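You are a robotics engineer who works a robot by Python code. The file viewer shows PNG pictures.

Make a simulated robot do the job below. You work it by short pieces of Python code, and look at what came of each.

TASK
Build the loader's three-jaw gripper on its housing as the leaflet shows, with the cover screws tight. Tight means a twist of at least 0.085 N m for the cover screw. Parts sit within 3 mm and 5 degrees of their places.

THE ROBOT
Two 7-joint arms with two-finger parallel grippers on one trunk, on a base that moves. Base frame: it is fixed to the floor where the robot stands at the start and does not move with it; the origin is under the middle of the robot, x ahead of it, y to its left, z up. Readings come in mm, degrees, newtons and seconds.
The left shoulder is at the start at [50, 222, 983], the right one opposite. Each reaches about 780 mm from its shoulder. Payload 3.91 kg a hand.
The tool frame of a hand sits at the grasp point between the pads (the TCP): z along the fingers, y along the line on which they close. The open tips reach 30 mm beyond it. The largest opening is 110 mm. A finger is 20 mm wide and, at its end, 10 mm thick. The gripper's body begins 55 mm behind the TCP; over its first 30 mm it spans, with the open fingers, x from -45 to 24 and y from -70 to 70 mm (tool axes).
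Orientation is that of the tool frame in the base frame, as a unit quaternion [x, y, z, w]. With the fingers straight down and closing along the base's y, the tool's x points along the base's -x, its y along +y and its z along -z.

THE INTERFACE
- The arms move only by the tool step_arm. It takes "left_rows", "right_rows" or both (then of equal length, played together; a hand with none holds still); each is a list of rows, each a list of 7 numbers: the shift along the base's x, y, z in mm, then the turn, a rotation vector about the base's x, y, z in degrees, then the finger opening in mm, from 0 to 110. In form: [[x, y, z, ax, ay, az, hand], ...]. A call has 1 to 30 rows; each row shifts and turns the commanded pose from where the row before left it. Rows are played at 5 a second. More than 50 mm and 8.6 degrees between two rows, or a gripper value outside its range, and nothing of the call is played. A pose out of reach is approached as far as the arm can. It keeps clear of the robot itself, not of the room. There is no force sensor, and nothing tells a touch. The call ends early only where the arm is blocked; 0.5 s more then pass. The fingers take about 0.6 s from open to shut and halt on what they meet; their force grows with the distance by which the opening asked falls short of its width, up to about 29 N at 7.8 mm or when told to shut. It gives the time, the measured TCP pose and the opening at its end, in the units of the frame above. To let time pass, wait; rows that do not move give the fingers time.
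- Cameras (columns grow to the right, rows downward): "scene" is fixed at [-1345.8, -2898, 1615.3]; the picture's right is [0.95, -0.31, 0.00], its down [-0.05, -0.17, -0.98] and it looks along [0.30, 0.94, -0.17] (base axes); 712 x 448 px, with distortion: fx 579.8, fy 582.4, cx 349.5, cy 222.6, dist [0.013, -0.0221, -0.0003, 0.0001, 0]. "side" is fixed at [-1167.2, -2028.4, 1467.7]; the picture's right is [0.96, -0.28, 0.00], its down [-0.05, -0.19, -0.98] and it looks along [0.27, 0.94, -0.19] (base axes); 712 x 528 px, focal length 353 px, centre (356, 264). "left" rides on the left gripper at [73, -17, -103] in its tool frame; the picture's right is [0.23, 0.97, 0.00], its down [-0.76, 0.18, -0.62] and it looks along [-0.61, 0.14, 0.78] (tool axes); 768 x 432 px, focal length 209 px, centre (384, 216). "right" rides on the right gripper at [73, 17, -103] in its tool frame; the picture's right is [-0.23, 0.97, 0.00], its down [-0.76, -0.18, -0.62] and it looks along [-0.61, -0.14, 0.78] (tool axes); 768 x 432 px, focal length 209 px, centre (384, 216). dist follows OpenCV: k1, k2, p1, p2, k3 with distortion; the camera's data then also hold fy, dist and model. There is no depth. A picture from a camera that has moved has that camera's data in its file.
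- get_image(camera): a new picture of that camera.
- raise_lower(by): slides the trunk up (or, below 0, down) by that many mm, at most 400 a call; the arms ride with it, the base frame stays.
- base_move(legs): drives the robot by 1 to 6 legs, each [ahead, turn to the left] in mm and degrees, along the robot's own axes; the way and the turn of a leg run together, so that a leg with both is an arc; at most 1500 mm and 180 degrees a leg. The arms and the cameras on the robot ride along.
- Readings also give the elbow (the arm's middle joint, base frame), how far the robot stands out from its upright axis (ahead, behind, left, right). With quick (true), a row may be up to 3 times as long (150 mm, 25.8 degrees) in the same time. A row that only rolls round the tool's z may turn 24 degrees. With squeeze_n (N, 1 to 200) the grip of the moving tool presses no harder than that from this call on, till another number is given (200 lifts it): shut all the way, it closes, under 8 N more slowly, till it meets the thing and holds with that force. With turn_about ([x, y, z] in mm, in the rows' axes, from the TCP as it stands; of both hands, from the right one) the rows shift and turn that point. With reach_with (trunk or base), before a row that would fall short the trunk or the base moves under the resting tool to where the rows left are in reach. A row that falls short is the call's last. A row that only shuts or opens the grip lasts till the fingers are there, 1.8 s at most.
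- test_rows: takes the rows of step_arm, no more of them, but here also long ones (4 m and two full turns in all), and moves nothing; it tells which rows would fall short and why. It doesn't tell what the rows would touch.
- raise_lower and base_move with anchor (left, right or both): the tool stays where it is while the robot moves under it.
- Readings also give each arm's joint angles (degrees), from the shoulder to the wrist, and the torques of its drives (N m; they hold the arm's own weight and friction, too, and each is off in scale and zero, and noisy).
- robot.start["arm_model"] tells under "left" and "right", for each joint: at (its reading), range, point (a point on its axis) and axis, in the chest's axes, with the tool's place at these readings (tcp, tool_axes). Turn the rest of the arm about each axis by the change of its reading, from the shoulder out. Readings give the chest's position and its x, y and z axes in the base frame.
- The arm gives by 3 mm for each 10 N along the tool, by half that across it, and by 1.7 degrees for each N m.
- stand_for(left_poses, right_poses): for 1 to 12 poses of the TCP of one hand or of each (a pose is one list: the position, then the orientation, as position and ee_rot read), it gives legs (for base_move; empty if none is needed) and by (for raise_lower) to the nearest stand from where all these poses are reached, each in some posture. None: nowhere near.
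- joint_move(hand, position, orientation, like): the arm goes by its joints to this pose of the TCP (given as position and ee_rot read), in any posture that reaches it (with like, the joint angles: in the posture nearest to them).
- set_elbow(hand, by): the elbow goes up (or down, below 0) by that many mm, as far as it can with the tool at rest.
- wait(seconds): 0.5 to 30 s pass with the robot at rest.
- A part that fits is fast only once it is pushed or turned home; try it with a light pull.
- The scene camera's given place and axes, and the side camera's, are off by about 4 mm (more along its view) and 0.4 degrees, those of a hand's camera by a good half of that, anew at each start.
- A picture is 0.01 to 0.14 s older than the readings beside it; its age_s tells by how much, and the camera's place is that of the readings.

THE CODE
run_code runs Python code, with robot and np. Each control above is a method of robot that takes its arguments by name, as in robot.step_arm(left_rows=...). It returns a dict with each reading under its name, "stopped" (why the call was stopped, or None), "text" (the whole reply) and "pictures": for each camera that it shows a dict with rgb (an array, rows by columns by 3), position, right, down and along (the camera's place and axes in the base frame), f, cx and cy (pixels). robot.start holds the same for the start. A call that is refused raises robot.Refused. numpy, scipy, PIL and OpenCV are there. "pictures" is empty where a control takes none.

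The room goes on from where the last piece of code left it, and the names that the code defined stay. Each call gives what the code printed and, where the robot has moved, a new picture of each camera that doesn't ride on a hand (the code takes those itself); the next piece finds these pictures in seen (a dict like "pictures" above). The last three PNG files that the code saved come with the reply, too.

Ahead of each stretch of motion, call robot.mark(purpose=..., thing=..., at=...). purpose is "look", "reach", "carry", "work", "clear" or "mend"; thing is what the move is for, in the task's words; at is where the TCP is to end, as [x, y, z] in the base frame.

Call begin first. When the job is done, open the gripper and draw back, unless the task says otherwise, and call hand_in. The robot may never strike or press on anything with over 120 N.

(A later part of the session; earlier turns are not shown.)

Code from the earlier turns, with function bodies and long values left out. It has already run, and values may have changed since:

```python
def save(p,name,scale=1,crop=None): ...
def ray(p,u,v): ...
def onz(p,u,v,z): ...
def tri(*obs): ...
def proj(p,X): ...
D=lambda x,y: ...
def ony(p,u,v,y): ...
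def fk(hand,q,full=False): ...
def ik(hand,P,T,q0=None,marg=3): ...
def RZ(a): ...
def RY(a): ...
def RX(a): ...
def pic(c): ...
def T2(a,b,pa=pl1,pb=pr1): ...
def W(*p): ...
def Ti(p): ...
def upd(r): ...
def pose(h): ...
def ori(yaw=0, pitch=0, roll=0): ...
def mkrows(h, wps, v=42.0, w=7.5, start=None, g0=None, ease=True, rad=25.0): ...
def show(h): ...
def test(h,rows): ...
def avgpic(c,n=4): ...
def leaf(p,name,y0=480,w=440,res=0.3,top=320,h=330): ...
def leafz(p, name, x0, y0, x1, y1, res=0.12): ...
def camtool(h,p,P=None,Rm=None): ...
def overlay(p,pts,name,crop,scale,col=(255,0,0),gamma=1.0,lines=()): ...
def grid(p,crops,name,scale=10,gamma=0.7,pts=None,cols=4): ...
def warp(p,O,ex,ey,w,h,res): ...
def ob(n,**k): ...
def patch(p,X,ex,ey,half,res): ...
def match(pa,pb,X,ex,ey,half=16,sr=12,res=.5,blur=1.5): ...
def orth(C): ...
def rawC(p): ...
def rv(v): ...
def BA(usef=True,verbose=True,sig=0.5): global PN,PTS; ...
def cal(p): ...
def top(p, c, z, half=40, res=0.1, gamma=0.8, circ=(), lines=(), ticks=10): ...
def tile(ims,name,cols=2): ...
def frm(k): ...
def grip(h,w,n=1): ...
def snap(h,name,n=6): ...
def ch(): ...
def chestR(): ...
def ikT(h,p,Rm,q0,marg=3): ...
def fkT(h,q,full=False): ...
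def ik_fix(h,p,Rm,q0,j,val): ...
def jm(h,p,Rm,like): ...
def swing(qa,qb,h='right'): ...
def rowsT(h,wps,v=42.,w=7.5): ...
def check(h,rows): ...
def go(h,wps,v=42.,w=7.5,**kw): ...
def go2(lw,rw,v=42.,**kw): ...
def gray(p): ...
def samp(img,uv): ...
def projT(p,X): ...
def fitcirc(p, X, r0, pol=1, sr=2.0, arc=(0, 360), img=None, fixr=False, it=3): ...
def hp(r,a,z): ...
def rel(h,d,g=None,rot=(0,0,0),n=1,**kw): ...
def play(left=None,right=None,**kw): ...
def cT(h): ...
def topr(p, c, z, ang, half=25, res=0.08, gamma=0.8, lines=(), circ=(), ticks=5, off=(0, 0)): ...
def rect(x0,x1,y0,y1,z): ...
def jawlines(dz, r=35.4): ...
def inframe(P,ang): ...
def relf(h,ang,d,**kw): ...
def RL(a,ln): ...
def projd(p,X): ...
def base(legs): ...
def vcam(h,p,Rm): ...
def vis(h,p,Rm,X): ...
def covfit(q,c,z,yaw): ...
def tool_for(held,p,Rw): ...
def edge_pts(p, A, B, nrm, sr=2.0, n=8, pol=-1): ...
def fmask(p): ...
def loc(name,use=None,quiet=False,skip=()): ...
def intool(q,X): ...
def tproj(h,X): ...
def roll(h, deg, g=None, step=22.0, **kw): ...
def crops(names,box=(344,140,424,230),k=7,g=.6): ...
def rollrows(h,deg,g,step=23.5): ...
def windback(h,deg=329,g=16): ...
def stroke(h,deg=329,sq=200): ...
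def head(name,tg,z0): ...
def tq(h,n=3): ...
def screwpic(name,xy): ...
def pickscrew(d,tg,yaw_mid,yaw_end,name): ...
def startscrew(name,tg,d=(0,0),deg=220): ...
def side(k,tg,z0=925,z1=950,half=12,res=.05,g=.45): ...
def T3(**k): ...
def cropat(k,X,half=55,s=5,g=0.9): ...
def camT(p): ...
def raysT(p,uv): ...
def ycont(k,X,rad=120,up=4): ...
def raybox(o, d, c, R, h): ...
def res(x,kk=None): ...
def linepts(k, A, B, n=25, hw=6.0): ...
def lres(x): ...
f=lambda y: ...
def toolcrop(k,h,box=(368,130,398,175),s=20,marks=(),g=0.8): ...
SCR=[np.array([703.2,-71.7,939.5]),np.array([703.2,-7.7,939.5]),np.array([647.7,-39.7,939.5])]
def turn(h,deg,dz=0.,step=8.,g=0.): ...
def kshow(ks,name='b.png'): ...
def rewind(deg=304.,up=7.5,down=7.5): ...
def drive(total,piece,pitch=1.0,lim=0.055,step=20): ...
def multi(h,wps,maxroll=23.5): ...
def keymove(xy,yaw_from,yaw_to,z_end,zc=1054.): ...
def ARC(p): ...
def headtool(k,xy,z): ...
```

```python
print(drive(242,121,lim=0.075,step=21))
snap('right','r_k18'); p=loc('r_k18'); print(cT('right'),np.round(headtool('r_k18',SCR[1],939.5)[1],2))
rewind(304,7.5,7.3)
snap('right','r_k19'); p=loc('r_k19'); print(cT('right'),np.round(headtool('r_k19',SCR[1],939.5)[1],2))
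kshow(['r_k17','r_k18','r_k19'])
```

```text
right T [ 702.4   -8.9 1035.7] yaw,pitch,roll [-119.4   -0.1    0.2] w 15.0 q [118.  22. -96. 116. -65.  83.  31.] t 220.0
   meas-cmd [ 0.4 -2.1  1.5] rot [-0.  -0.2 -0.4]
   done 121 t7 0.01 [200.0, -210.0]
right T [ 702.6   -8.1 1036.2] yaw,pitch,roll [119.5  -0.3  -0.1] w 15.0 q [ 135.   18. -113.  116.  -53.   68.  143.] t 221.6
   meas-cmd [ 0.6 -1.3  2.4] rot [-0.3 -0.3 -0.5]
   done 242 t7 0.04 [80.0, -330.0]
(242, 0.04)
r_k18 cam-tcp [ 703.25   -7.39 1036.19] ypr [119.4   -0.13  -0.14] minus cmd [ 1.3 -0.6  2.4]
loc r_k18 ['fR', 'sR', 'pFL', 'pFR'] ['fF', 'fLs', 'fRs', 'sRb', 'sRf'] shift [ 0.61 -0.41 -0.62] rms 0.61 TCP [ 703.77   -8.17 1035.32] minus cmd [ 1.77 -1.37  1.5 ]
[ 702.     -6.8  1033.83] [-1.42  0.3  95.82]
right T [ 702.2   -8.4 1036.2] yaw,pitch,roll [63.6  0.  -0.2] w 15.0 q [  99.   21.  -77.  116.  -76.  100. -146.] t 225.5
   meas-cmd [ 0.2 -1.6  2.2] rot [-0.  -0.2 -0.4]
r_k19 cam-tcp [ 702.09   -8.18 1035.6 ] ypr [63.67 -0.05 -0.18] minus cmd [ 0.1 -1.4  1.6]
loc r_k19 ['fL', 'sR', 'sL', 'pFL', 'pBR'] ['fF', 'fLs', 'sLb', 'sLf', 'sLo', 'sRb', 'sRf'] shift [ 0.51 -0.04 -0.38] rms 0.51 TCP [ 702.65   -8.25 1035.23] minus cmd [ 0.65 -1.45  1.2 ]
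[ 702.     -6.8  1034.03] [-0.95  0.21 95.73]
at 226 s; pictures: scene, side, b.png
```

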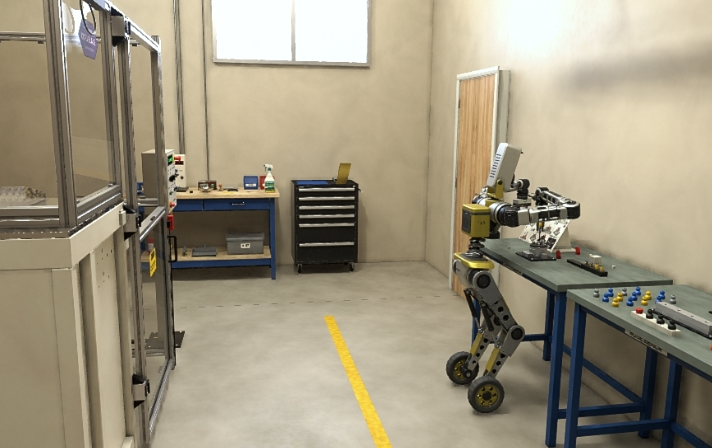

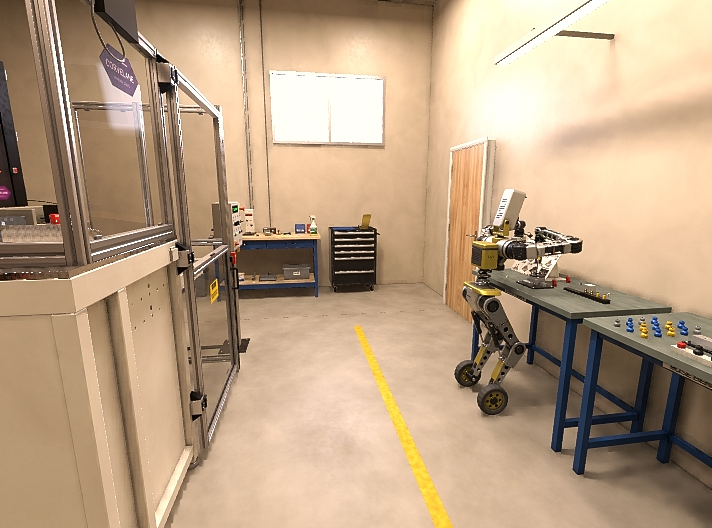

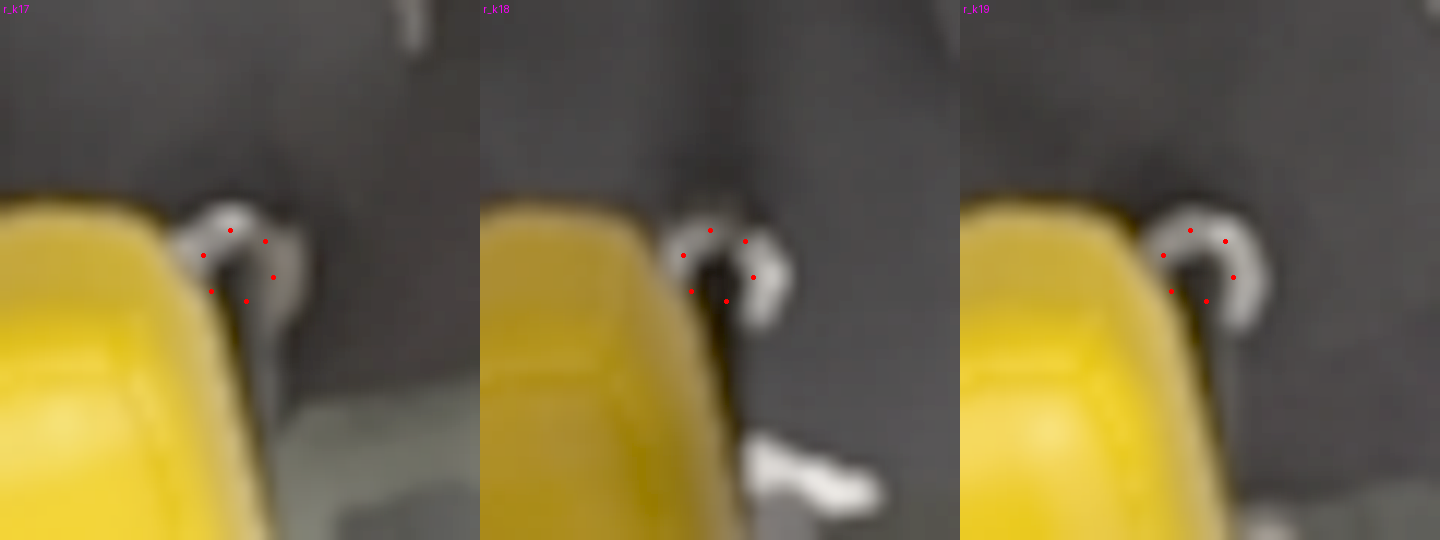

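```python
d,t7=drive(304,152,lim=0.075,step=22)
if abs(t7)<0.07:
    snap('right','r_k20'); p=loc('r_k20')
    rewind(304,7.5,7.5)
    snap('right','r_k21'); p=loc('r_k21'); lag=p['Pt'][2]-cT('right')[2]; print('lag',lag)
    if lag<2.3:
        d,t7=drive(304,101.4,lim=0.075,step=21)
        snap('right','r_k22'); p=loc('r_k22'); kshow(['r_k20','r_k21','r_k22'])
print(cT('right'))
```

```text
right T [ 702.2   -7.9 1035.8] yaw,pitch,roll [-88.3  -0.1   0.1] w 15.0 q [112.  22. -91. 117. -69.  88.   2.] t 227.6
   meas-cmd [ 0.2 -1.1  2.2] rot [ 0.1 -0.1 -0.3]
   done 152 t7 0.03 [230.0, -180.0]
right T [ 702.9   -8.4 1034.7] yaw,pitch,roll [119.7  -0.2   0.1] w 15.0 q [ 132.   19. -111.  116.  -55.   70.  144.] t 229.6
   meas-cmd [ 0.9 -1.6  1.5] rot [-0.3 -0.  -0.3]
   done 304 t7 0.03 [80.0, -330.0]
r_k20 cam-tcp [ 703.13   -6.43 1035.04] ypr [119.48  -0.13   0.02] minus cmd [1.1 0.4 1.9]
loc r_k20 ['fR', 'fL', 'sR', 'pFL', 'pFR'] ['fF', 'fLs', 'fRs', 'sRb', 'sRf'] shift [ 0.86 -0.07 -0.67] rms 0.42 TCP [ 703.8    -7.21 1033.91] minus cmd [ 1.8  -0.41  0.73]
right T [ 700.9   -8.3 1035.4] yaw,pitch,roll [63.7  0.  -0.2] w 15.0 q [  97.   21.  -76.  117.  -77.  101. -146.] t 233.4
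   meas-cmd [-1.1 -1.5  2.2] rot [-0.  -0.2 -0.3]
r_k21 cam-tcp [ 702.21   -7.44 1034.52] ypr [63.55  0.06 -0.11] minus cmd [ 0.2 -0.6  1.3]
loc r_k21 ['fL', 'sR', 'sL', 'pFL', 'pBL', 'pBR'] ['fF', 'fLs', 'sLb', 'sLf', 'sLo', 'sRb', 'sRf'] shift [ 0.58 -0.95 -0.26] rms 0.55 TCP [ 702.77   -8.44 1034.22] minus cmd [ 0.77 -1.64  1.04]
lag 1.0380646896646795
right T [ 701.4   -6.7 1035.2] yaw,pitch,roll [-37.9   0.3  -0. ] w 15.0 q [105.  22. -84. 117. -72.  94. -46.] t 235.0
   meas-cmd [-0.6  0.1  2.3] rot [-0.2 -0.2 -0.5]
   done 101.4 t7 0.02 [280.0, -130.0]
right T [ 701.8   -6.7 1034.9] yaw,pitch,roll [-139.1   -0.2    0.2] w 15.0 q [116.  22. -94. 116. -66.  85.  51.] t 236.6
   meas-cmd [-0.2  0.1  2.3] rot [-0.  -0.3 -0.3]
   done 202.8 t7 0.02 [180.0, -230.0]
right T [ 703.5   -7.5 1034.1] yaw,pitch,roll [119.7  -0.3  -0.2] w 15.0 q [ 129.   20. -108.  116.  -58.   73.  146.] t 238.0
   meas-cmd [ 1.5 -0.7  1.8] rot [-0.2 -0.3 -0.3]
   done 304.0 t7 0.02 [80.0, -330.0]
r_k22 cam-tcp [ 703.37   -6.53 1033.68] ypr [119.35  -0.3   -0.18] minus cmd [1.4 0.3 1.3]
loc r_k22 ['fR', 'fL', 'sR', 'pFR'] ['fF', 'fLs', 'fRs', 'sRb', 'sRf'] shift [ 0.21 -1.24 -0.35] rms 0.49 TCP [ 703.29   -7.92 1033.28] minus cmd [ 1.29 -1.12  0.94]
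[ 702.     -6.8  1032.34]
at 238 s; pictures: scene, side, b.png
```

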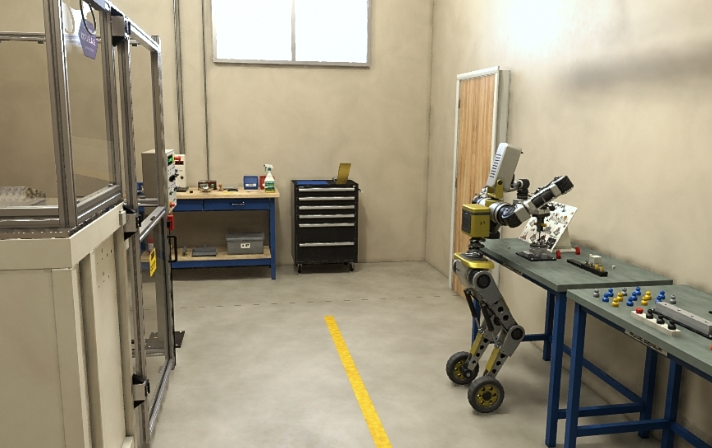

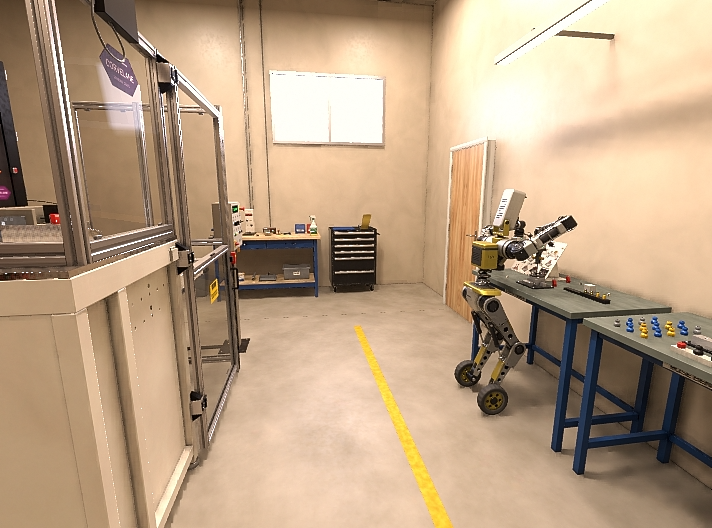

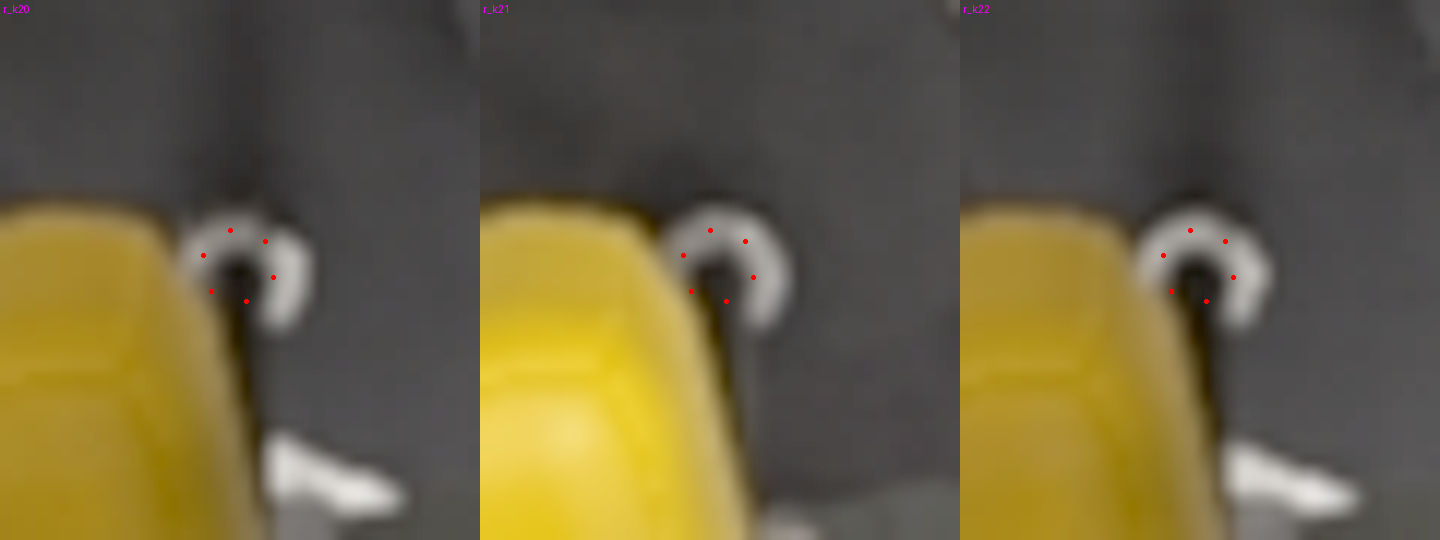

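```python
import io,contextlib
def quiet(f,*a,**k):
    with contextlib.redirect_stdout(io.StringIO()): return f(*a,**k)
def tighten(maxdeg,piece=20,first=0,target=0.2):
    done=0; log=[]
    while done<maxdeg-1e-6:
        d=first if (first and done==0) else piece
        if log and log[-1][1]>0.075: d=5
        d=min(d,maxdeg-done)
        r=quiet(turn,'right',-d,dz=-d/360,step=20); done+=d
        t7=r['right_joint torques'][6]; log.append((done,t7))
        if t7>target or r['stopped']: break
    print(log, r['right_joint angles'][6]); return done,t7
rewind(304,7.5,7.5)
snap('right','r_k23'); p=loc('r_k23'); lag=p['Pt'][2]-cT('right')[2]; print('lag',lag)
if lag<2.3: d,t7=tighten(310,22,first=66)
snap('right','r_k24'); p=loc('r_k24'); kshow(['r_k23','r_k24']); _=tq('right',2)
```

```text
right T [ 703.5   -7.6 1034. ] yaw,pitch,roll [63.7 -0.1 -0.2] w 15.0 q [  99.   21.  -78.  117.  -76.  100. -146.] t 241.7
   meas-cmd [ 1.5 -0.8  1.7] rot [-0.2 -0.1 -0.3]
r_k23 cam-tcp [ 701.91   -6.41 1033.07] ypr [63.55  0.09 -0.12] minus cmd [-0.1  0.4  0.7]
loc r_k23 ['fL', 'sR', 'sL', 'pFL', 'pBR'] ['fF', 'fLs', 'sLb', 'sLf', 'sLo', 'sRb', 'sRf'] shift [ 0.95 -1.94  0.08] rms 0.63 TCP [ 702.8    -8.32 1033.13] minus cmd [ 0.8  -1.52  0.79]
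lag 0.7891626081755021
[(66, 0.05), (88, -0.02), (110, 0.02), (132, -0.02), (154, 0.01), (176, -0.02), (198, 0.02), (220, 0.02), (242, 0.03), (264, -0.03), (286, -0.02), (308, 0.01), (310, 0.0)] 149.2
r_k24 cam-tcp [ 702.87   -8.2  1034.23] ypr [113.77  -0.18   0.17] minus cmd [ 0.9 -1.4  2.7]
loc r_k24 ['fR', 'fL', 'sL', 'pFL', 'pFR'] ['fF', 'fLs', 'fRs', 'sRb', 'sRf'] shift [ 1.25  0.08 -1.54] rms 0.66 TCP [ 704.04   -8.16 1032.67] minus cmd [ 2.04 -1.36  1.19]
torques [ 7.2   0.27  3.15 -1.92  0.02 -0.23  0.01] j7 [0.01 0.  ]
at 253 s; pictures: scene, side, b.png
```

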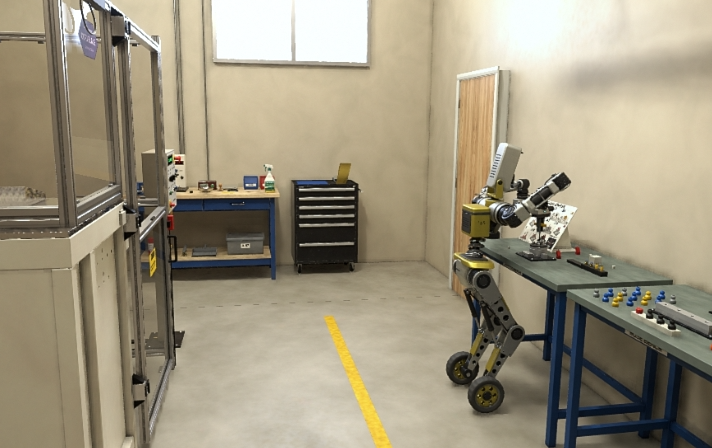

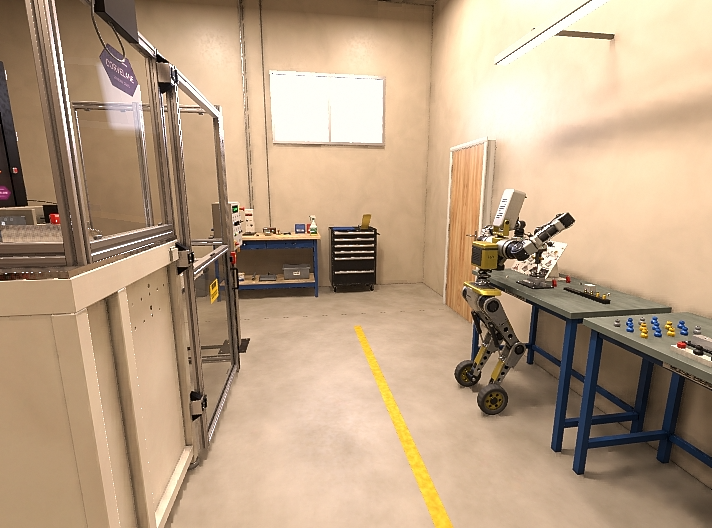

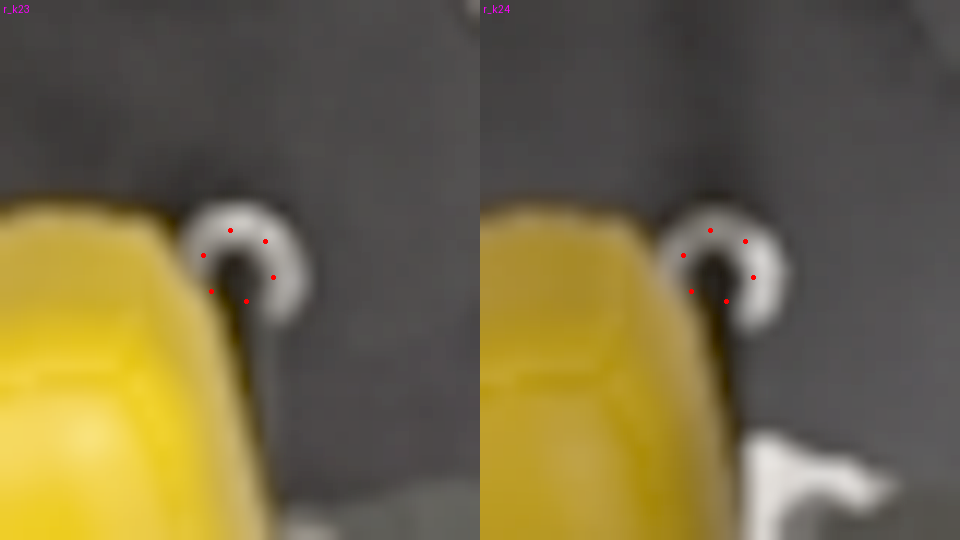

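```python
rewind(304,7.5,7.5)
snap('right','r_k25'); p=loc('r_k25'); lag=p['Pt'][2]-cT('right')[2]; print('lag',lag)
if lag<2.3: d,t7=tighten(304,20)
snap('right','r_k26'); p=loc('r_k26'); kshow(['r_k25','r_k26']); _=tq('right',2)
```

```text
right T [ 702.3   -8.2 1033.3] yaw,pitch,roll [57.4 -0.   0. ] w 15.0 q [  98.   21.  -77.  116.  -76.  100. -140.] t 256.4
   meas-cmd [ 0.3 -1.4  1.8] rot [-0.  -0.  -0.6]
r_k25 cam-tcp [ 703.47   -7.26 1033.5 ] ypr [57.19 -0.07  0.1 ] minus cmd [ 1.5 -0.5  2. ]
loc r_k25 ['fL', 'sR', 'sL', 'pFL', 'pBR'] ['fF', 'fLs', 'sLb', 'sLf', 'sLo', 'sRb', 'sRf', 'sRo'] shift [-0.2  -0.79 -0.9 ] rms 0.45 TCP [ 703.19   -8.02 1032.56] minus cmd [ 1.19 -1.22  1.09]
lag 1.0864575358548336
[(20, 0.03), (40, 0.16), (45, 0.21)] -96.2
r_k26 cam-tcp [ 702.19   -7.51 1033.06] ypr [12.92  0.33 -0.08] minus cmd [ 0.2 -0.7  1.7]
loc r_k26 ['fR', 'fL', 'sR', 'sL', 'pBL', 'pBR'] ['fLs', 'fRs', 'sLb', 'sLf', 'sLo', 'sRb', 'sRf', 'sRo'] shift [ 0.03 -0.13 -0.89] rms 0.45 TCP [ 702.18   -7.52 1032.13] minus cmd [ 0.18 -0.72  0.78]
torques [ 8.64  0.35  3.82 -0.96 -0.08 -0.2   0.16] j7 [0.17 0.14]
at 259 s; pictures: scene, side, b.png
```

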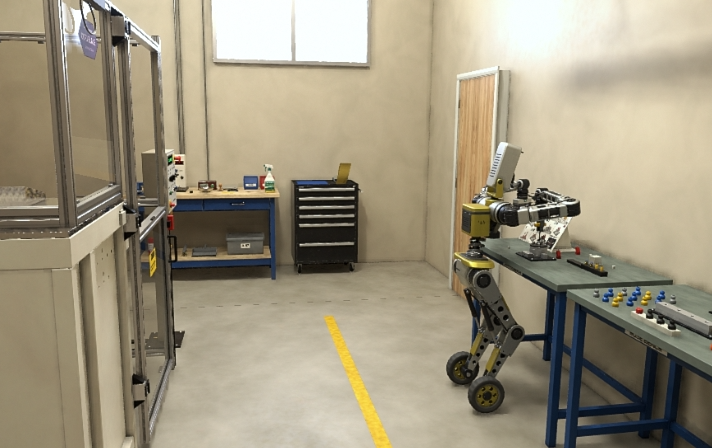

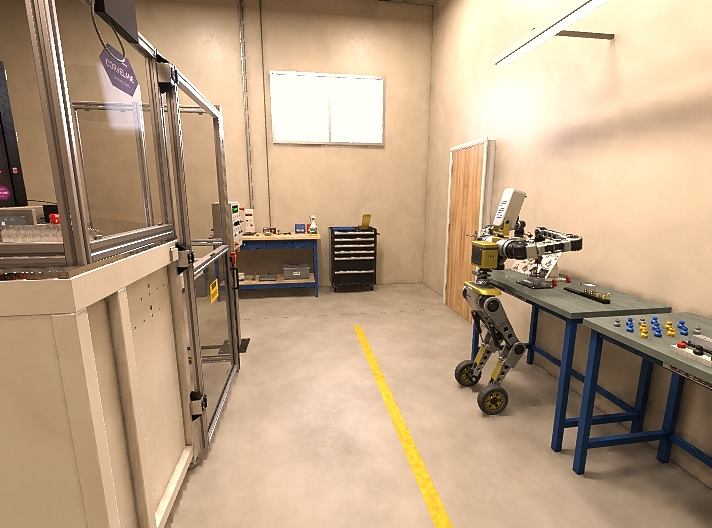

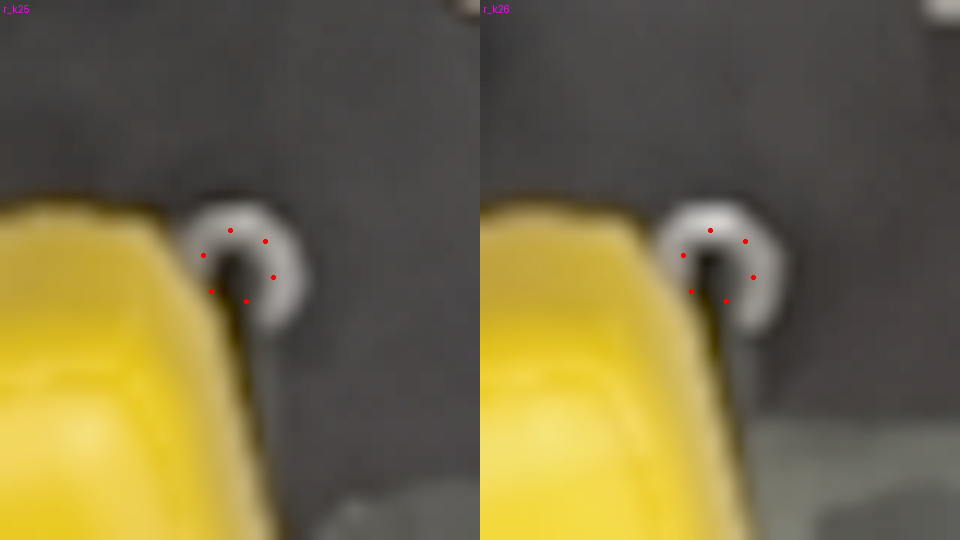

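```python
r=turn('right',-8,step=8); print(r['right_joint torques'][6]); _=tq('right',2)
play(right=[[0,0,0,0,0,4.,0.],[0,0,8.,0,0,0,0.]])
robot.mark(purpose="carry",thing="hex key",at=list(W(647.0,-38.8,1043)))
go('right',[(np.array([699.0,-7,1054.]),ori(17),0.),(np.array([650,-37,1054.]),ori(66),0.),(np.array([647.0,-38.8,1043.]),ori(72),0.)],w=8.3)
snap('right','r_k27'); p=loc('r_k27'); print(headtool('r_k27',SCR[2],939.5)); kshow(['r_k15','r_k27'])
```

```text
right T [ 701.7   -8.  1033.2] yaw,pitch,roll [5.2 0.2 0.1] w 15.0 q [101.  22. -81. 117. -75.  97. -89.] t 259.7
   meas-cmd [-0.3 -1.2  1.8] rot [ 0.1 -0.2  0.2]
0.28
torques [ 8.62  0.3   3.98 -0.99 -0.03 -0.21  0.23] j7 [0.25 0.21]
right T [ 701.7   -8.8 1037. ] yaw,pitch,roll [ 8.5  0.2 -0. ] w 15.0 q [102.  22. -80. 117. -74.  97. -92.] t 261.4
   meas-cmd [-0.3 -2.  -2.4] rot [ 0.  -0.2 -0.5]
right T [ 649.2  -40.2 1041.2] yaw,pitch,roll [71.5 -0.2 -0.1] w 15.0 q [ 100.   26.  -74.  130.  -70.  100. -145.] t 263.6
   meas-cmd [ 2.2 -1.4 -1.8] rot [-0.2 -0.1 -0.5]
r_k27 cam-tcp [ 647.57  -38.94 1040.3 ] ypr [71.43 -0.13 -0.16] minus cmd [ 0.6 -0.1 -2.7]
loc r_k27 ['fR', 'fL', 'sR', 'pFL', 'pFR'] ['fF', 'fLs', 'fRs', 'sRb', 'sRf', 'sRo'] shift [ 1.16 -1.33 -0.02] rms 0.59 TCP [ 648.73  -40.28 1040.27] minus cmd [ 1.73 -1.48 -2.73]
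(array([647.65, -39.49, 939.5 ]), array([ -0.65,   1.59, 100.77]))
at 264 s; pictures: scene, side, b.png
```

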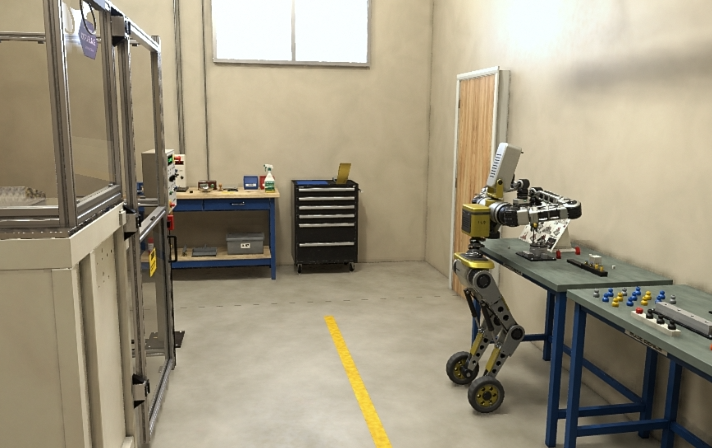

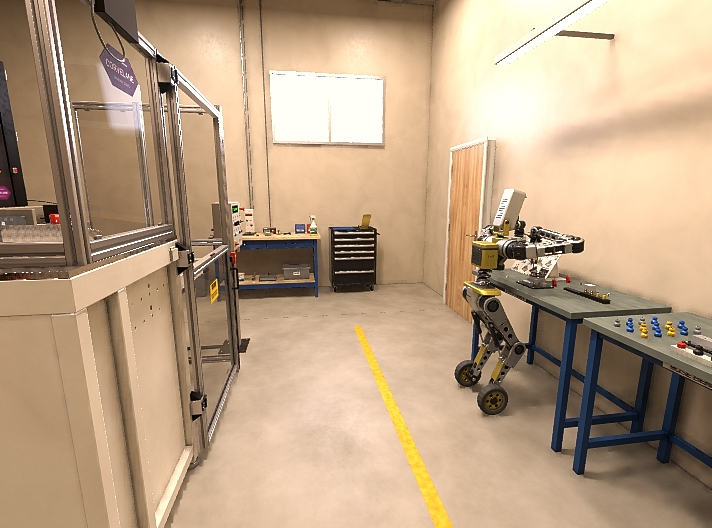

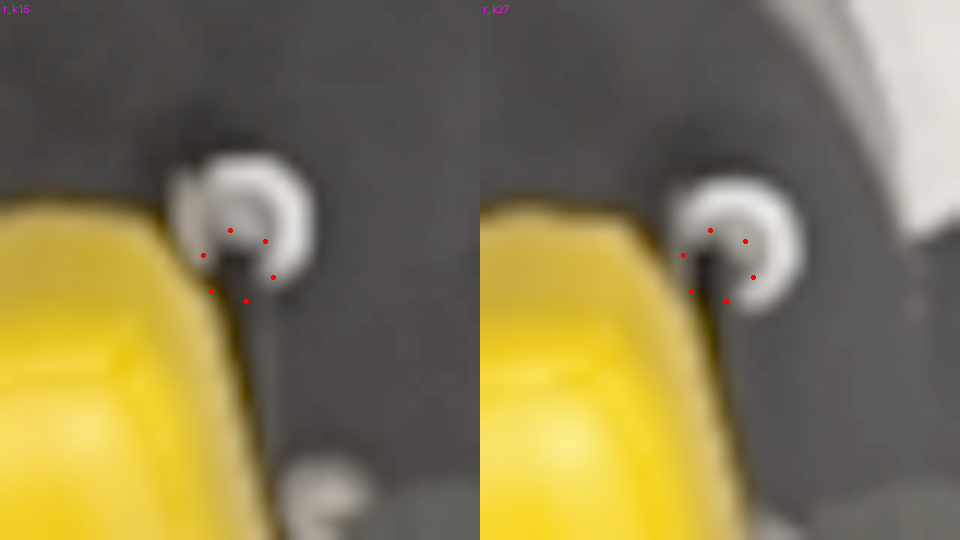

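```python
robot.mark(purpose="work",thing="cover screw",at=list(W(645.7,-38.3,1035)))
go('right',[(np.array([645.7,-38.3,1042.]),None,0.),(np.array([645.7,-38.3,1036.8]),None,0.)],v=3)
snap('right','r_k28'); p=loc('r_k28'); print(np.round(headtool('r_k28',SCR[2],939.5)[1],2)); kshow(['r_k27','r_k28'])
```

```text
right T [ 646.7  -39.9 1039.7] yaw,pitch,roll [71.5 -0.1 -0.2] w 15.0 q [ 100.   26.  -74.  130.  -70.  100. -145.] t 264.5
   meas-cmd [ 1.  -1.6  2.9] rot [-0.2 -0.1 -0.5]
r_k28 cam-tcp [ 646.53  -38.85 1039.29] ypr [71.34 -0.08 -0.26] minus cmd [ 0.8 -0.5  2.5]
loc r_k28 ['fR', 'fL', 'sR', 'pFL', 'pFR'] ['fF', 'fLs', 'fRs', 'sRb', 'sRf', 'sRo'] shift [ 0.33 -0.98 -1.1 ] rms 0.56 TCP [ 646.83  -39.83 1038.17] minus cmd [ 1.13 -1.53  1.37]
[-0.73 -0.3  98.67]
at 265 s; pictures: scene, side, b.png
```

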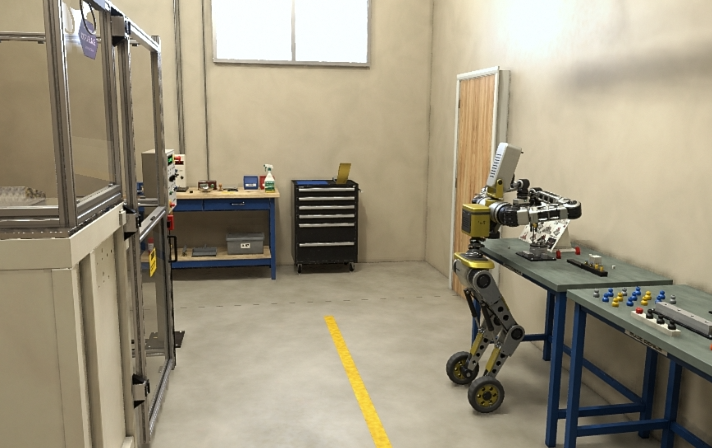

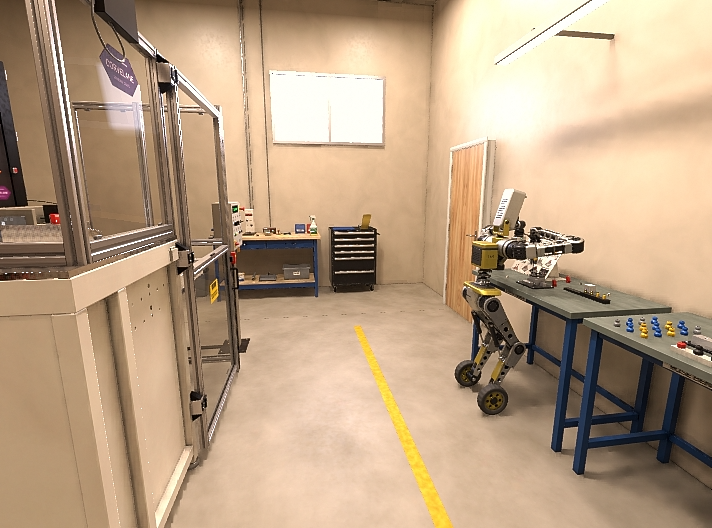

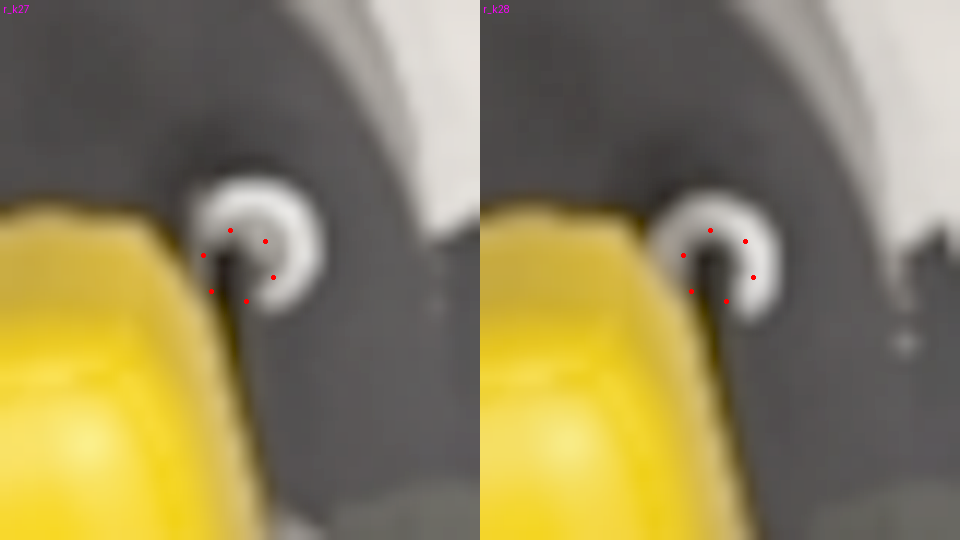

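```python
turn('right',-60,step=7.5,dz=-1.8)
snap('right','r_k29'); p=loc('r_k29'); print(np.round(headtool('r_k29',SCR[2],940.2)[1],2)); kshow(['r_k28','r_k29']); print(cT('right'))
```

```text
right T [ 646.7  -39.6 1039.4] yaw,pitch,roll [11.5  0.2 -0.2] w 15.0 q [107.  28. -81. 130. -68.  93. -87.] t 266.5
   meas-cmd [ 1.  -1.3  4.4] rot [-0.2 -0.3 -0.5]
r_k29 cam-tcp [ 647.24  -39.7  1038.04] ypr [11.42  0.27 -0.3 ] minus cmd [ 1.5 -1.4  3. ]
loc r_k29 ['fR', 'fL', 'sL', 'pFL', 'pFR', 'pBL'] ['fF', 'fLs', 'fRs', 'sLb', 'sLf', 'sLo', 'sRb', 'sRf', 'sRo'] shift [-0.75  0.87  0.18] rms 0.36 TCP [ 646.44  -38.76 1038.19] minus cmd [ 0.74 -0.46  3.19]
[-0.3  -0.58 98.  ]
[ 645.7  -38.3 1035. ]
at 266 s; pictures: scene, side, b.png
```

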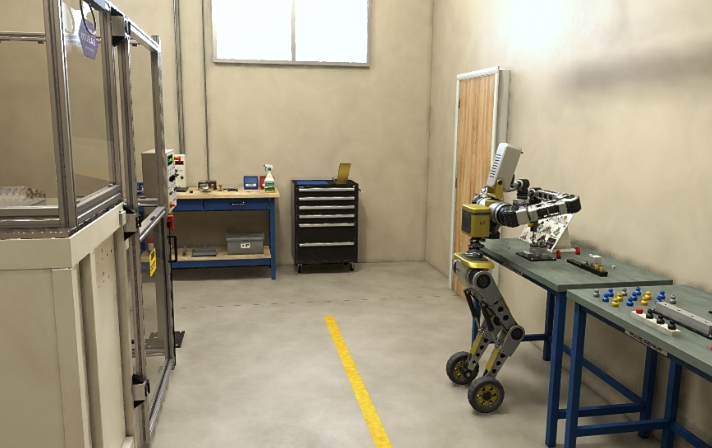

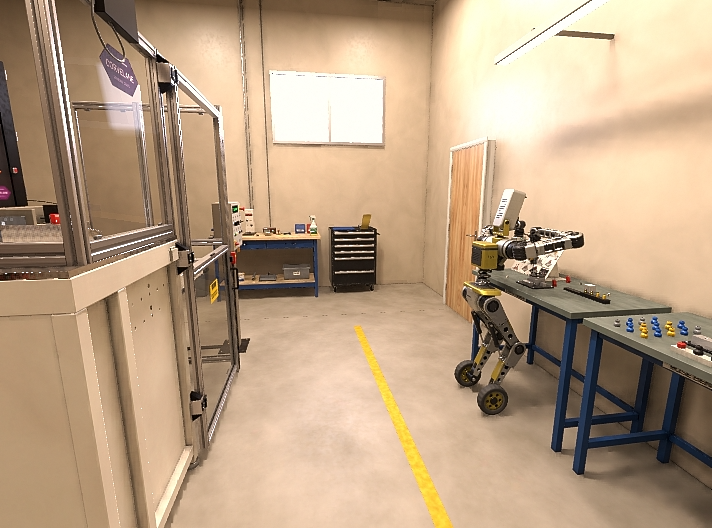

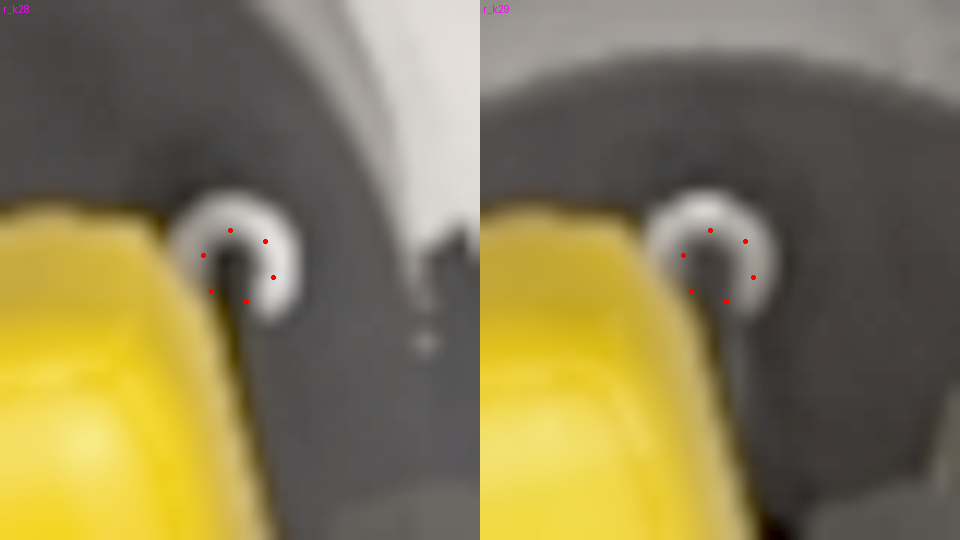

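```python
d=Ti(np.zeros(3))
sh=W(0.6,-0.4,0)
play(right=[[0,0,5.5,0,0,0,0.],[0,0,0,0,0,0,0.],[0,0,0,0,0,-14,0.],[0,0,0,0,0,-14,0.],[sh[0],sh[1],0,0,0,0,0.],[0,0,-2.7,0,0,0,0.],[0,0,-2.5,0,0,0,0.]])
snap('right','r_k30'); p=loc('r_k30'); print(np.round(headtool('r_k30',SCR[2],940.2)[1],2)); kshow(['r_k29','r_k30']); print(cT('right'))
```

```text
right T [ 647.   -41.2 1035.6] yaw,pitch,roll [-16.3   0.    0.4] w 15.0 q [110.  29. -84. 130. -67.  90. -61.] t 268.1
   meas-cmd [ 0.7 -2.5  0.3] rot [ 0.3 -0.1 -0.3]
r_k30 cam-tcp [ 647.62  -40.05 1035.83] ypr [-16.28   0.16   0.31] minus cmd [ 1.3 -1.4  0.5]
loc r_k30 ['fR', 'fL', 'sL', 'pFL', 'pFR', 'pBL'] ['fF', 'fLs', 'fRs', 'sLb', 'sLf', 'sLo', 'sRf'] shift [-0.58  0.5  -0.52] rms 0.51 TCP [ 646.95  -39.59 1035.26] minus cmd [ 0.65 -0.89 -0.04]
[-0.36 -0.32 95.06]
[ 646.3  -38.7 1035.3]
at 268 s; pictures: scene, side, b.png
```

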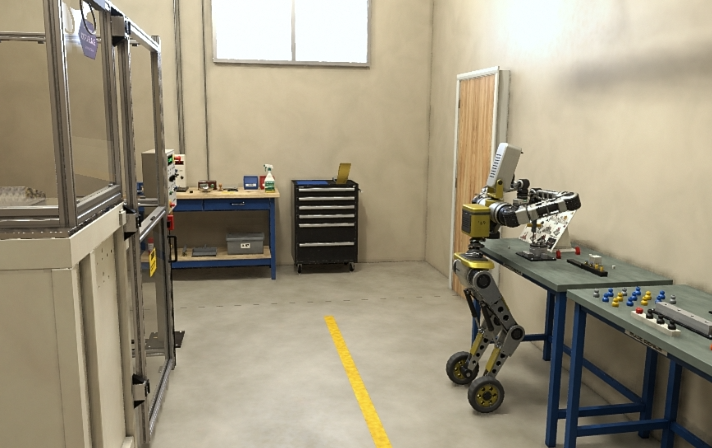

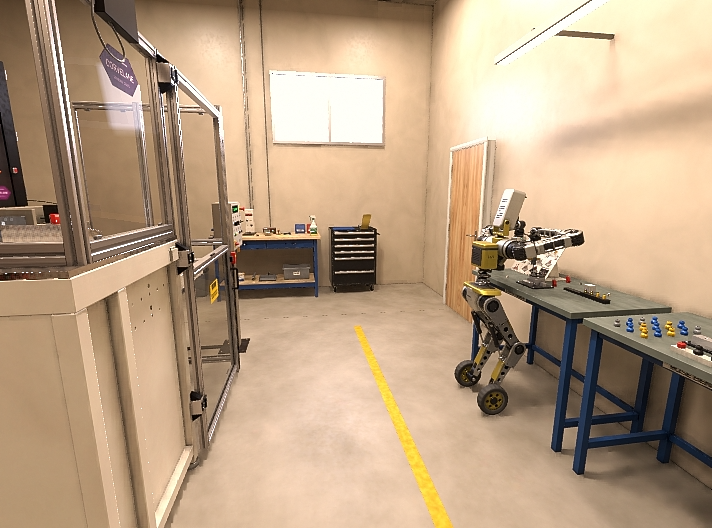

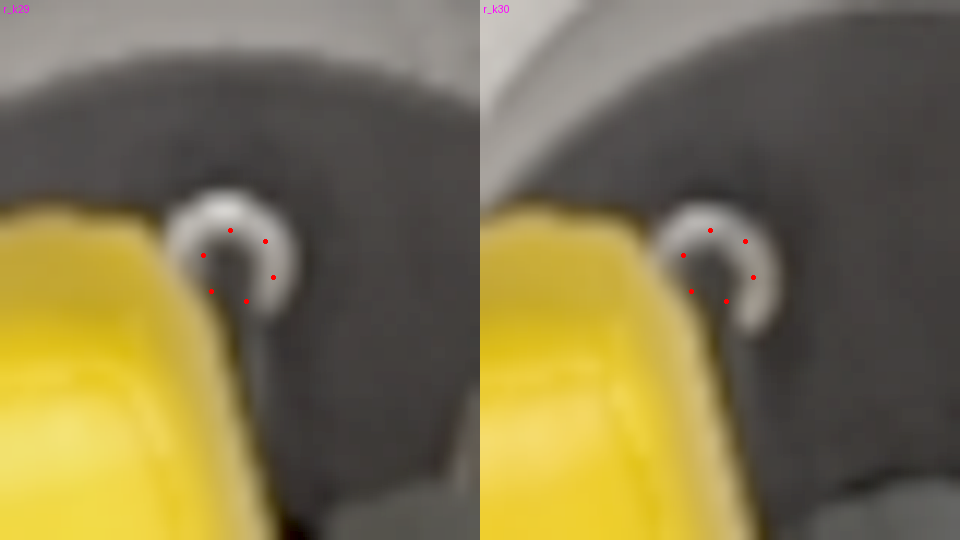

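```python
play(right=[[0,0,-1.0,0,0,-8,0.]])
d,t7=drive(210,210,lim=0.075,step=22)
for i in range(2):
    if abs(t7)>0.07: break
    snap('right',f'r_k31{i}'); p=loc(f'r_k31{i}')
    rewind(304,7.5,7.5)
    snap('right',f'r_k32{i}'); p=loc(f'r_k32{i}'); lag=p['Pt'][2]-cT('right')[2]; print('lag',lag)
    if lag>2.3: break
    d,t7=drive(304,304 if i==0 else 152,lim=0.075,step=22)
snap('right','r_k33'); p=loc('r_k33'); kshow(['r_k30','r_k33']); print(cT('right'))
```

```text
right T [ 647.   -41.  1035.6] yaw,pitch,roll [-24.2   0.1   0. ] w 15.0 q [111.  28. -85. 130. -66.  89. -53.] t 268.6
   meas-cmd [ 0.7 -2.3  1.3] rot [-0.  -0.1 -0.2]
right T [ 645.9  -41.  1035.5] yaw,pitch,roll [125.7  -0.   -0.2] w 15.0 q [ 145.   23. -116.  130.  -48.   62.  139.] t 271.1
   meas-cmd [-0.4 -2.3  1.8] rot [ 0.1 -0.2 -0.3]
   done 210 t7 0.04 [60.0, -330.0]
r_k310 cam-tcp [ 647.04  -38.82 1035.77] ypr [125.56   0.08  -0.18] minus cmd [ 0.7 -0.1  2.1]
loc r_k310 ['fR', 'fL', 'sR', 'pFR', 'pBL'] ['fF', 'fRs', 'sLb', 'sLo', 'sRb', 'sRf', 'sRo'] shift [ 0.84 -0.22 -0.45] rms 0.59 TCP [ 647.87  -39.62 1034.93] minus cmd [ 1.57 -0.92  1.21]
right T [ 646.1  -41.1 1035.6] yaw,pitch,roll [69.3  0.1 -0.1] w 15.0 q [  99.   26.  -74.  130.  -71.  100. -143.] t 274.9
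   meas-cmd [-0.2 -2.4  1.9] rot [ 0.1 -0.1 -0.7]
r_k320 cam-tcp [ 647.39  -40.03 1037.03] ypr [69.23  0.08 -0.05] minus cmd [ 1.1 -1.3  3.3]
loc r_k320 ['fR', 'fL', 'sR', 'pFL', 'pFR', 'pBR'] ['fF', 'fLs', 'fRs', 'sRb', 'sRf', 'sRo'] shift [ 0.16 -0.37 -2.41] rms 0.43 TCP [ 647.49  -40.39 1034.6 ] minus cmd [ 1.19 -1.69  0.88]
lag 0.8820909097858021
right T [ 647.5  -39.9 1033.3] yaw,pitch,roll [126.   -0.4  -0.1] w 15.0 q [ 141.   24. -113.  130.  -51.   65.  142.] t 278.1
   meas-cmd [ 1.2 -1.2  0.4] rot [-0.2 -0.3  0. ]
   done 304 t7 0.03 [60.0, -330.0]
r_k311 cam-tcp [ 647.84  -39.44 1034.08] ypr [125.75  -0.28  -0.09] minus cmd [ 1.5 -0.7  1.2]
loc r_k311 ['fR', 'fL', 'sR', 'pFR'] ['fF', 'fRs', 'sLb', 'sLf', 'sLo', 'sRb', 'sRf', 'sRo'] shift [ 0.3  -0.19  0.02] rms 0.71 TCP [ 648.08  -39.7  1034.07] minus cmd [ 1.78 -1.    1.2 ]
right T [ 647.8  -40.3 1034.2] yaw,pitch,roll [69.5  0.2 -0.1] w 15.0 q [  97.   26.  -72.  130.  -72.  102. -142.] t 281.8
   meas-cmd [ 1.5 -1.6  1.3] rot [ 0.1 -0.2 -0.5]
r_k321 cam-tcp [ 648.11  -40.22 1034.54] ypr [69.52 -0.01 -0.15] minus cmd [ 1.8 -1.5  1.7]
loc r_k321 ['fR', 'fL', 'sR', 'pFL', 'pFR'] ['fF', 'fLs', 'fRs', 'sRb', 'sRf', 'sRo'] shift [-0.56  0.15 -1.09] rms 0.62 TCP [ 647.48  -40.05 1033.43] minus cmd [ 1.18 -1.35  0.56]
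lag 0.562643790661923
right T [ 647.8  -40.  1033.7] yaw,pitch,roll [-82.3   0.2   0.2] w 15.0 q [115.  28. -88. 130. -65.  86.   4.] t 283.9
   meas-cmd [ 1.5 -1.3  1.3] rot [-0.1 -0.2 -0.3]
   done 152 t7 0.01 [220.0, -180.0]
right T [ 648.   -40.3 1032.6] yaw,pitch,roll [125.8  -0.2   0. ] w 15.0 q [ 137.   25. -110.  130.  -54.   68.  144.] t 285.6
   meas-cmd [ 1.7 -1.6  0.6] rot [-0.2 -0.1 -0.2]
   done 304 t7 0.04 [60.0, -330.0]
r_k33 cam-tcp [ 647.4   -37.94 1033.46] ypr [125.71  -0.14  -0.1 ] minus cmd [1.1 0.8 1.4]
loc r_k33 ['fR', 'fL', 'sR', 'pFR', 'pBL'] ['fF', 'fRs', 'sLb', 'sLo', 'sRb', 'sRf', 'sRo'] shift [ 0.73 -0.5   0.09] rms 0.65 TCP [ 648.    -39.15 1033.1 ] minus cmd [ 1.7  -0.45  1.08]
[ 646.3   -38.7  1032.03]
at 286 s; pictures: scene, side, b.png
```

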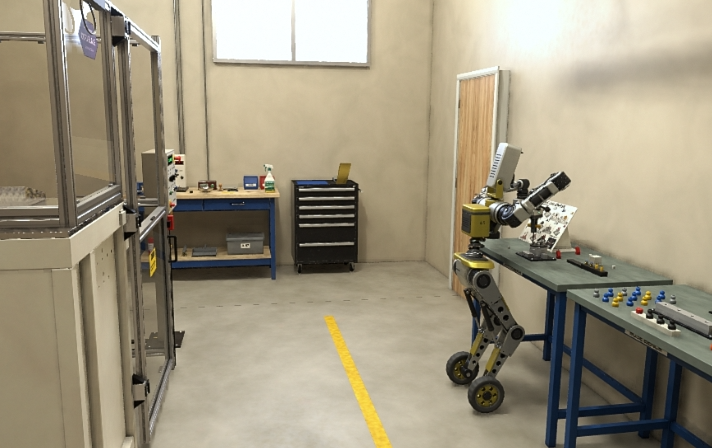

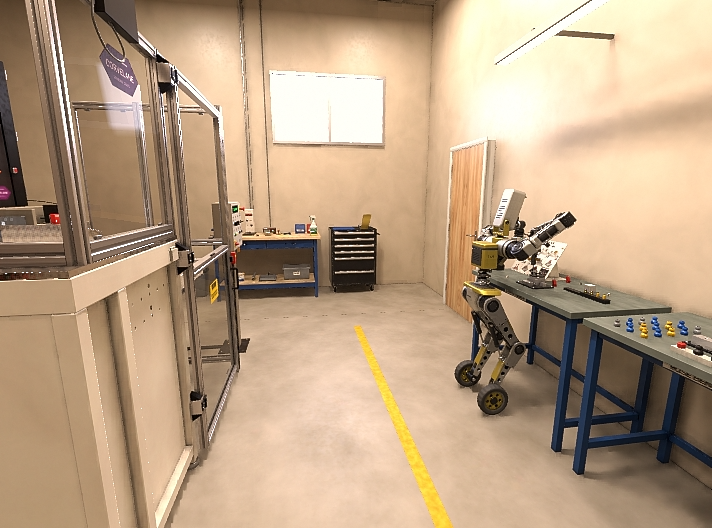

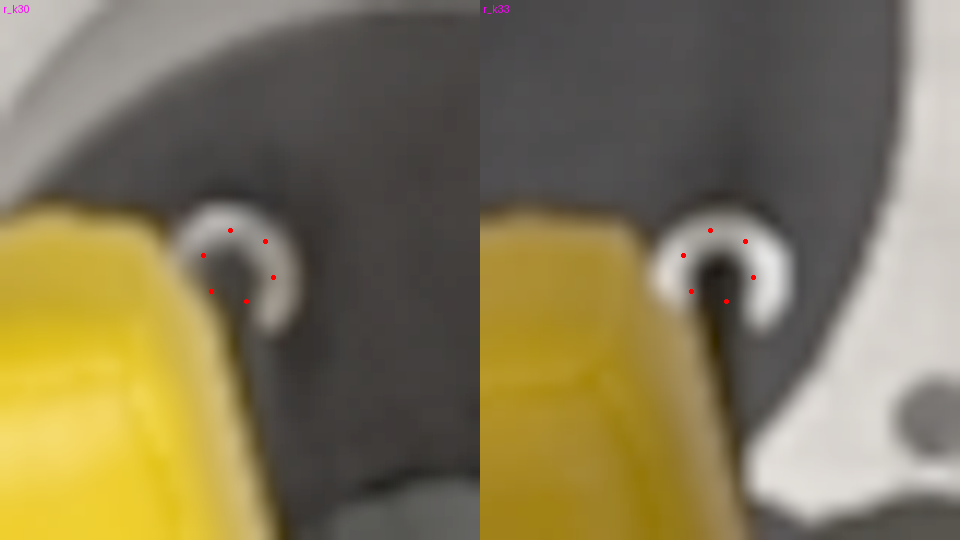

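```python
rewind(304,7.5,7.5)
snap('right','r_k34'); p=loc('r_k34'); lag=p['Pt'][2]-cT('right')[2]; print('lag',lag)
if lag<2.3: d,t7=tighten(304,30,first=124,target=0.25)
snap('right','r_k35'); p=loc('r_k35'); kshow(['r_k34','r_k35']); print(cT('right'))
```

```text
right T [ 647.5  -40.5 1032.6] yaw,pitch,roll [69.5 -0.1 -0.1] w 15.0 q [  98.   26.  -74.  131.  -72.  100. -143.] t 289.5
   meas-cmd [ 1.2 -1.8  0.6] rot [-0.1 -0.1 -0.5]
r_k34 cam-tcp [ 646.73  -39.95 1033.18] ypr [69.52 -0.08 -0.22] minus cmd [ 0.4 -1.3  1.2]
loc r_k34 ['fR', 'fL', 'sR', 'pFL', 'pFR', 'pBR'] ['fF', 'fLs', 'fRs', 'sRb', 'sRf', 'sRo'] shift [ 0.44 -0.07 -0.39] rms 0.57 TCP [ 647.15  -40.02 1032.79] minus cmd [ 0.85 -1.32  0.76]
lag 0.7573279492767142
[(124, 0.03), (154, 0.04), (184, 0.04), (214, 0.02), (244, 0.02), (274, 0.04), (304, 0.04)] 143.4
r_k35 cam-tcp [ 648.43  -38.   1032.62] ypr [125.54  -0.41  -0.08] minus cmd [2.1 0.7 1.4]
loc r_k35 ['fR', 'fL', 'sR', 'pFR', 'pBL'] ['fF', 'fRs', 'sLb', 'sLo', 'sRb', 'sRf', 'sRo'] shift [-0.45 -1.75 -0.21] rms 0.88 TCP [ 647.83  -39.85 1032.37] minus cmd [ 1.53 -1.15  1.19]
[ 646.3   -38.7  1031.18]
at 296 s; pictures: scene, side, b.png
```

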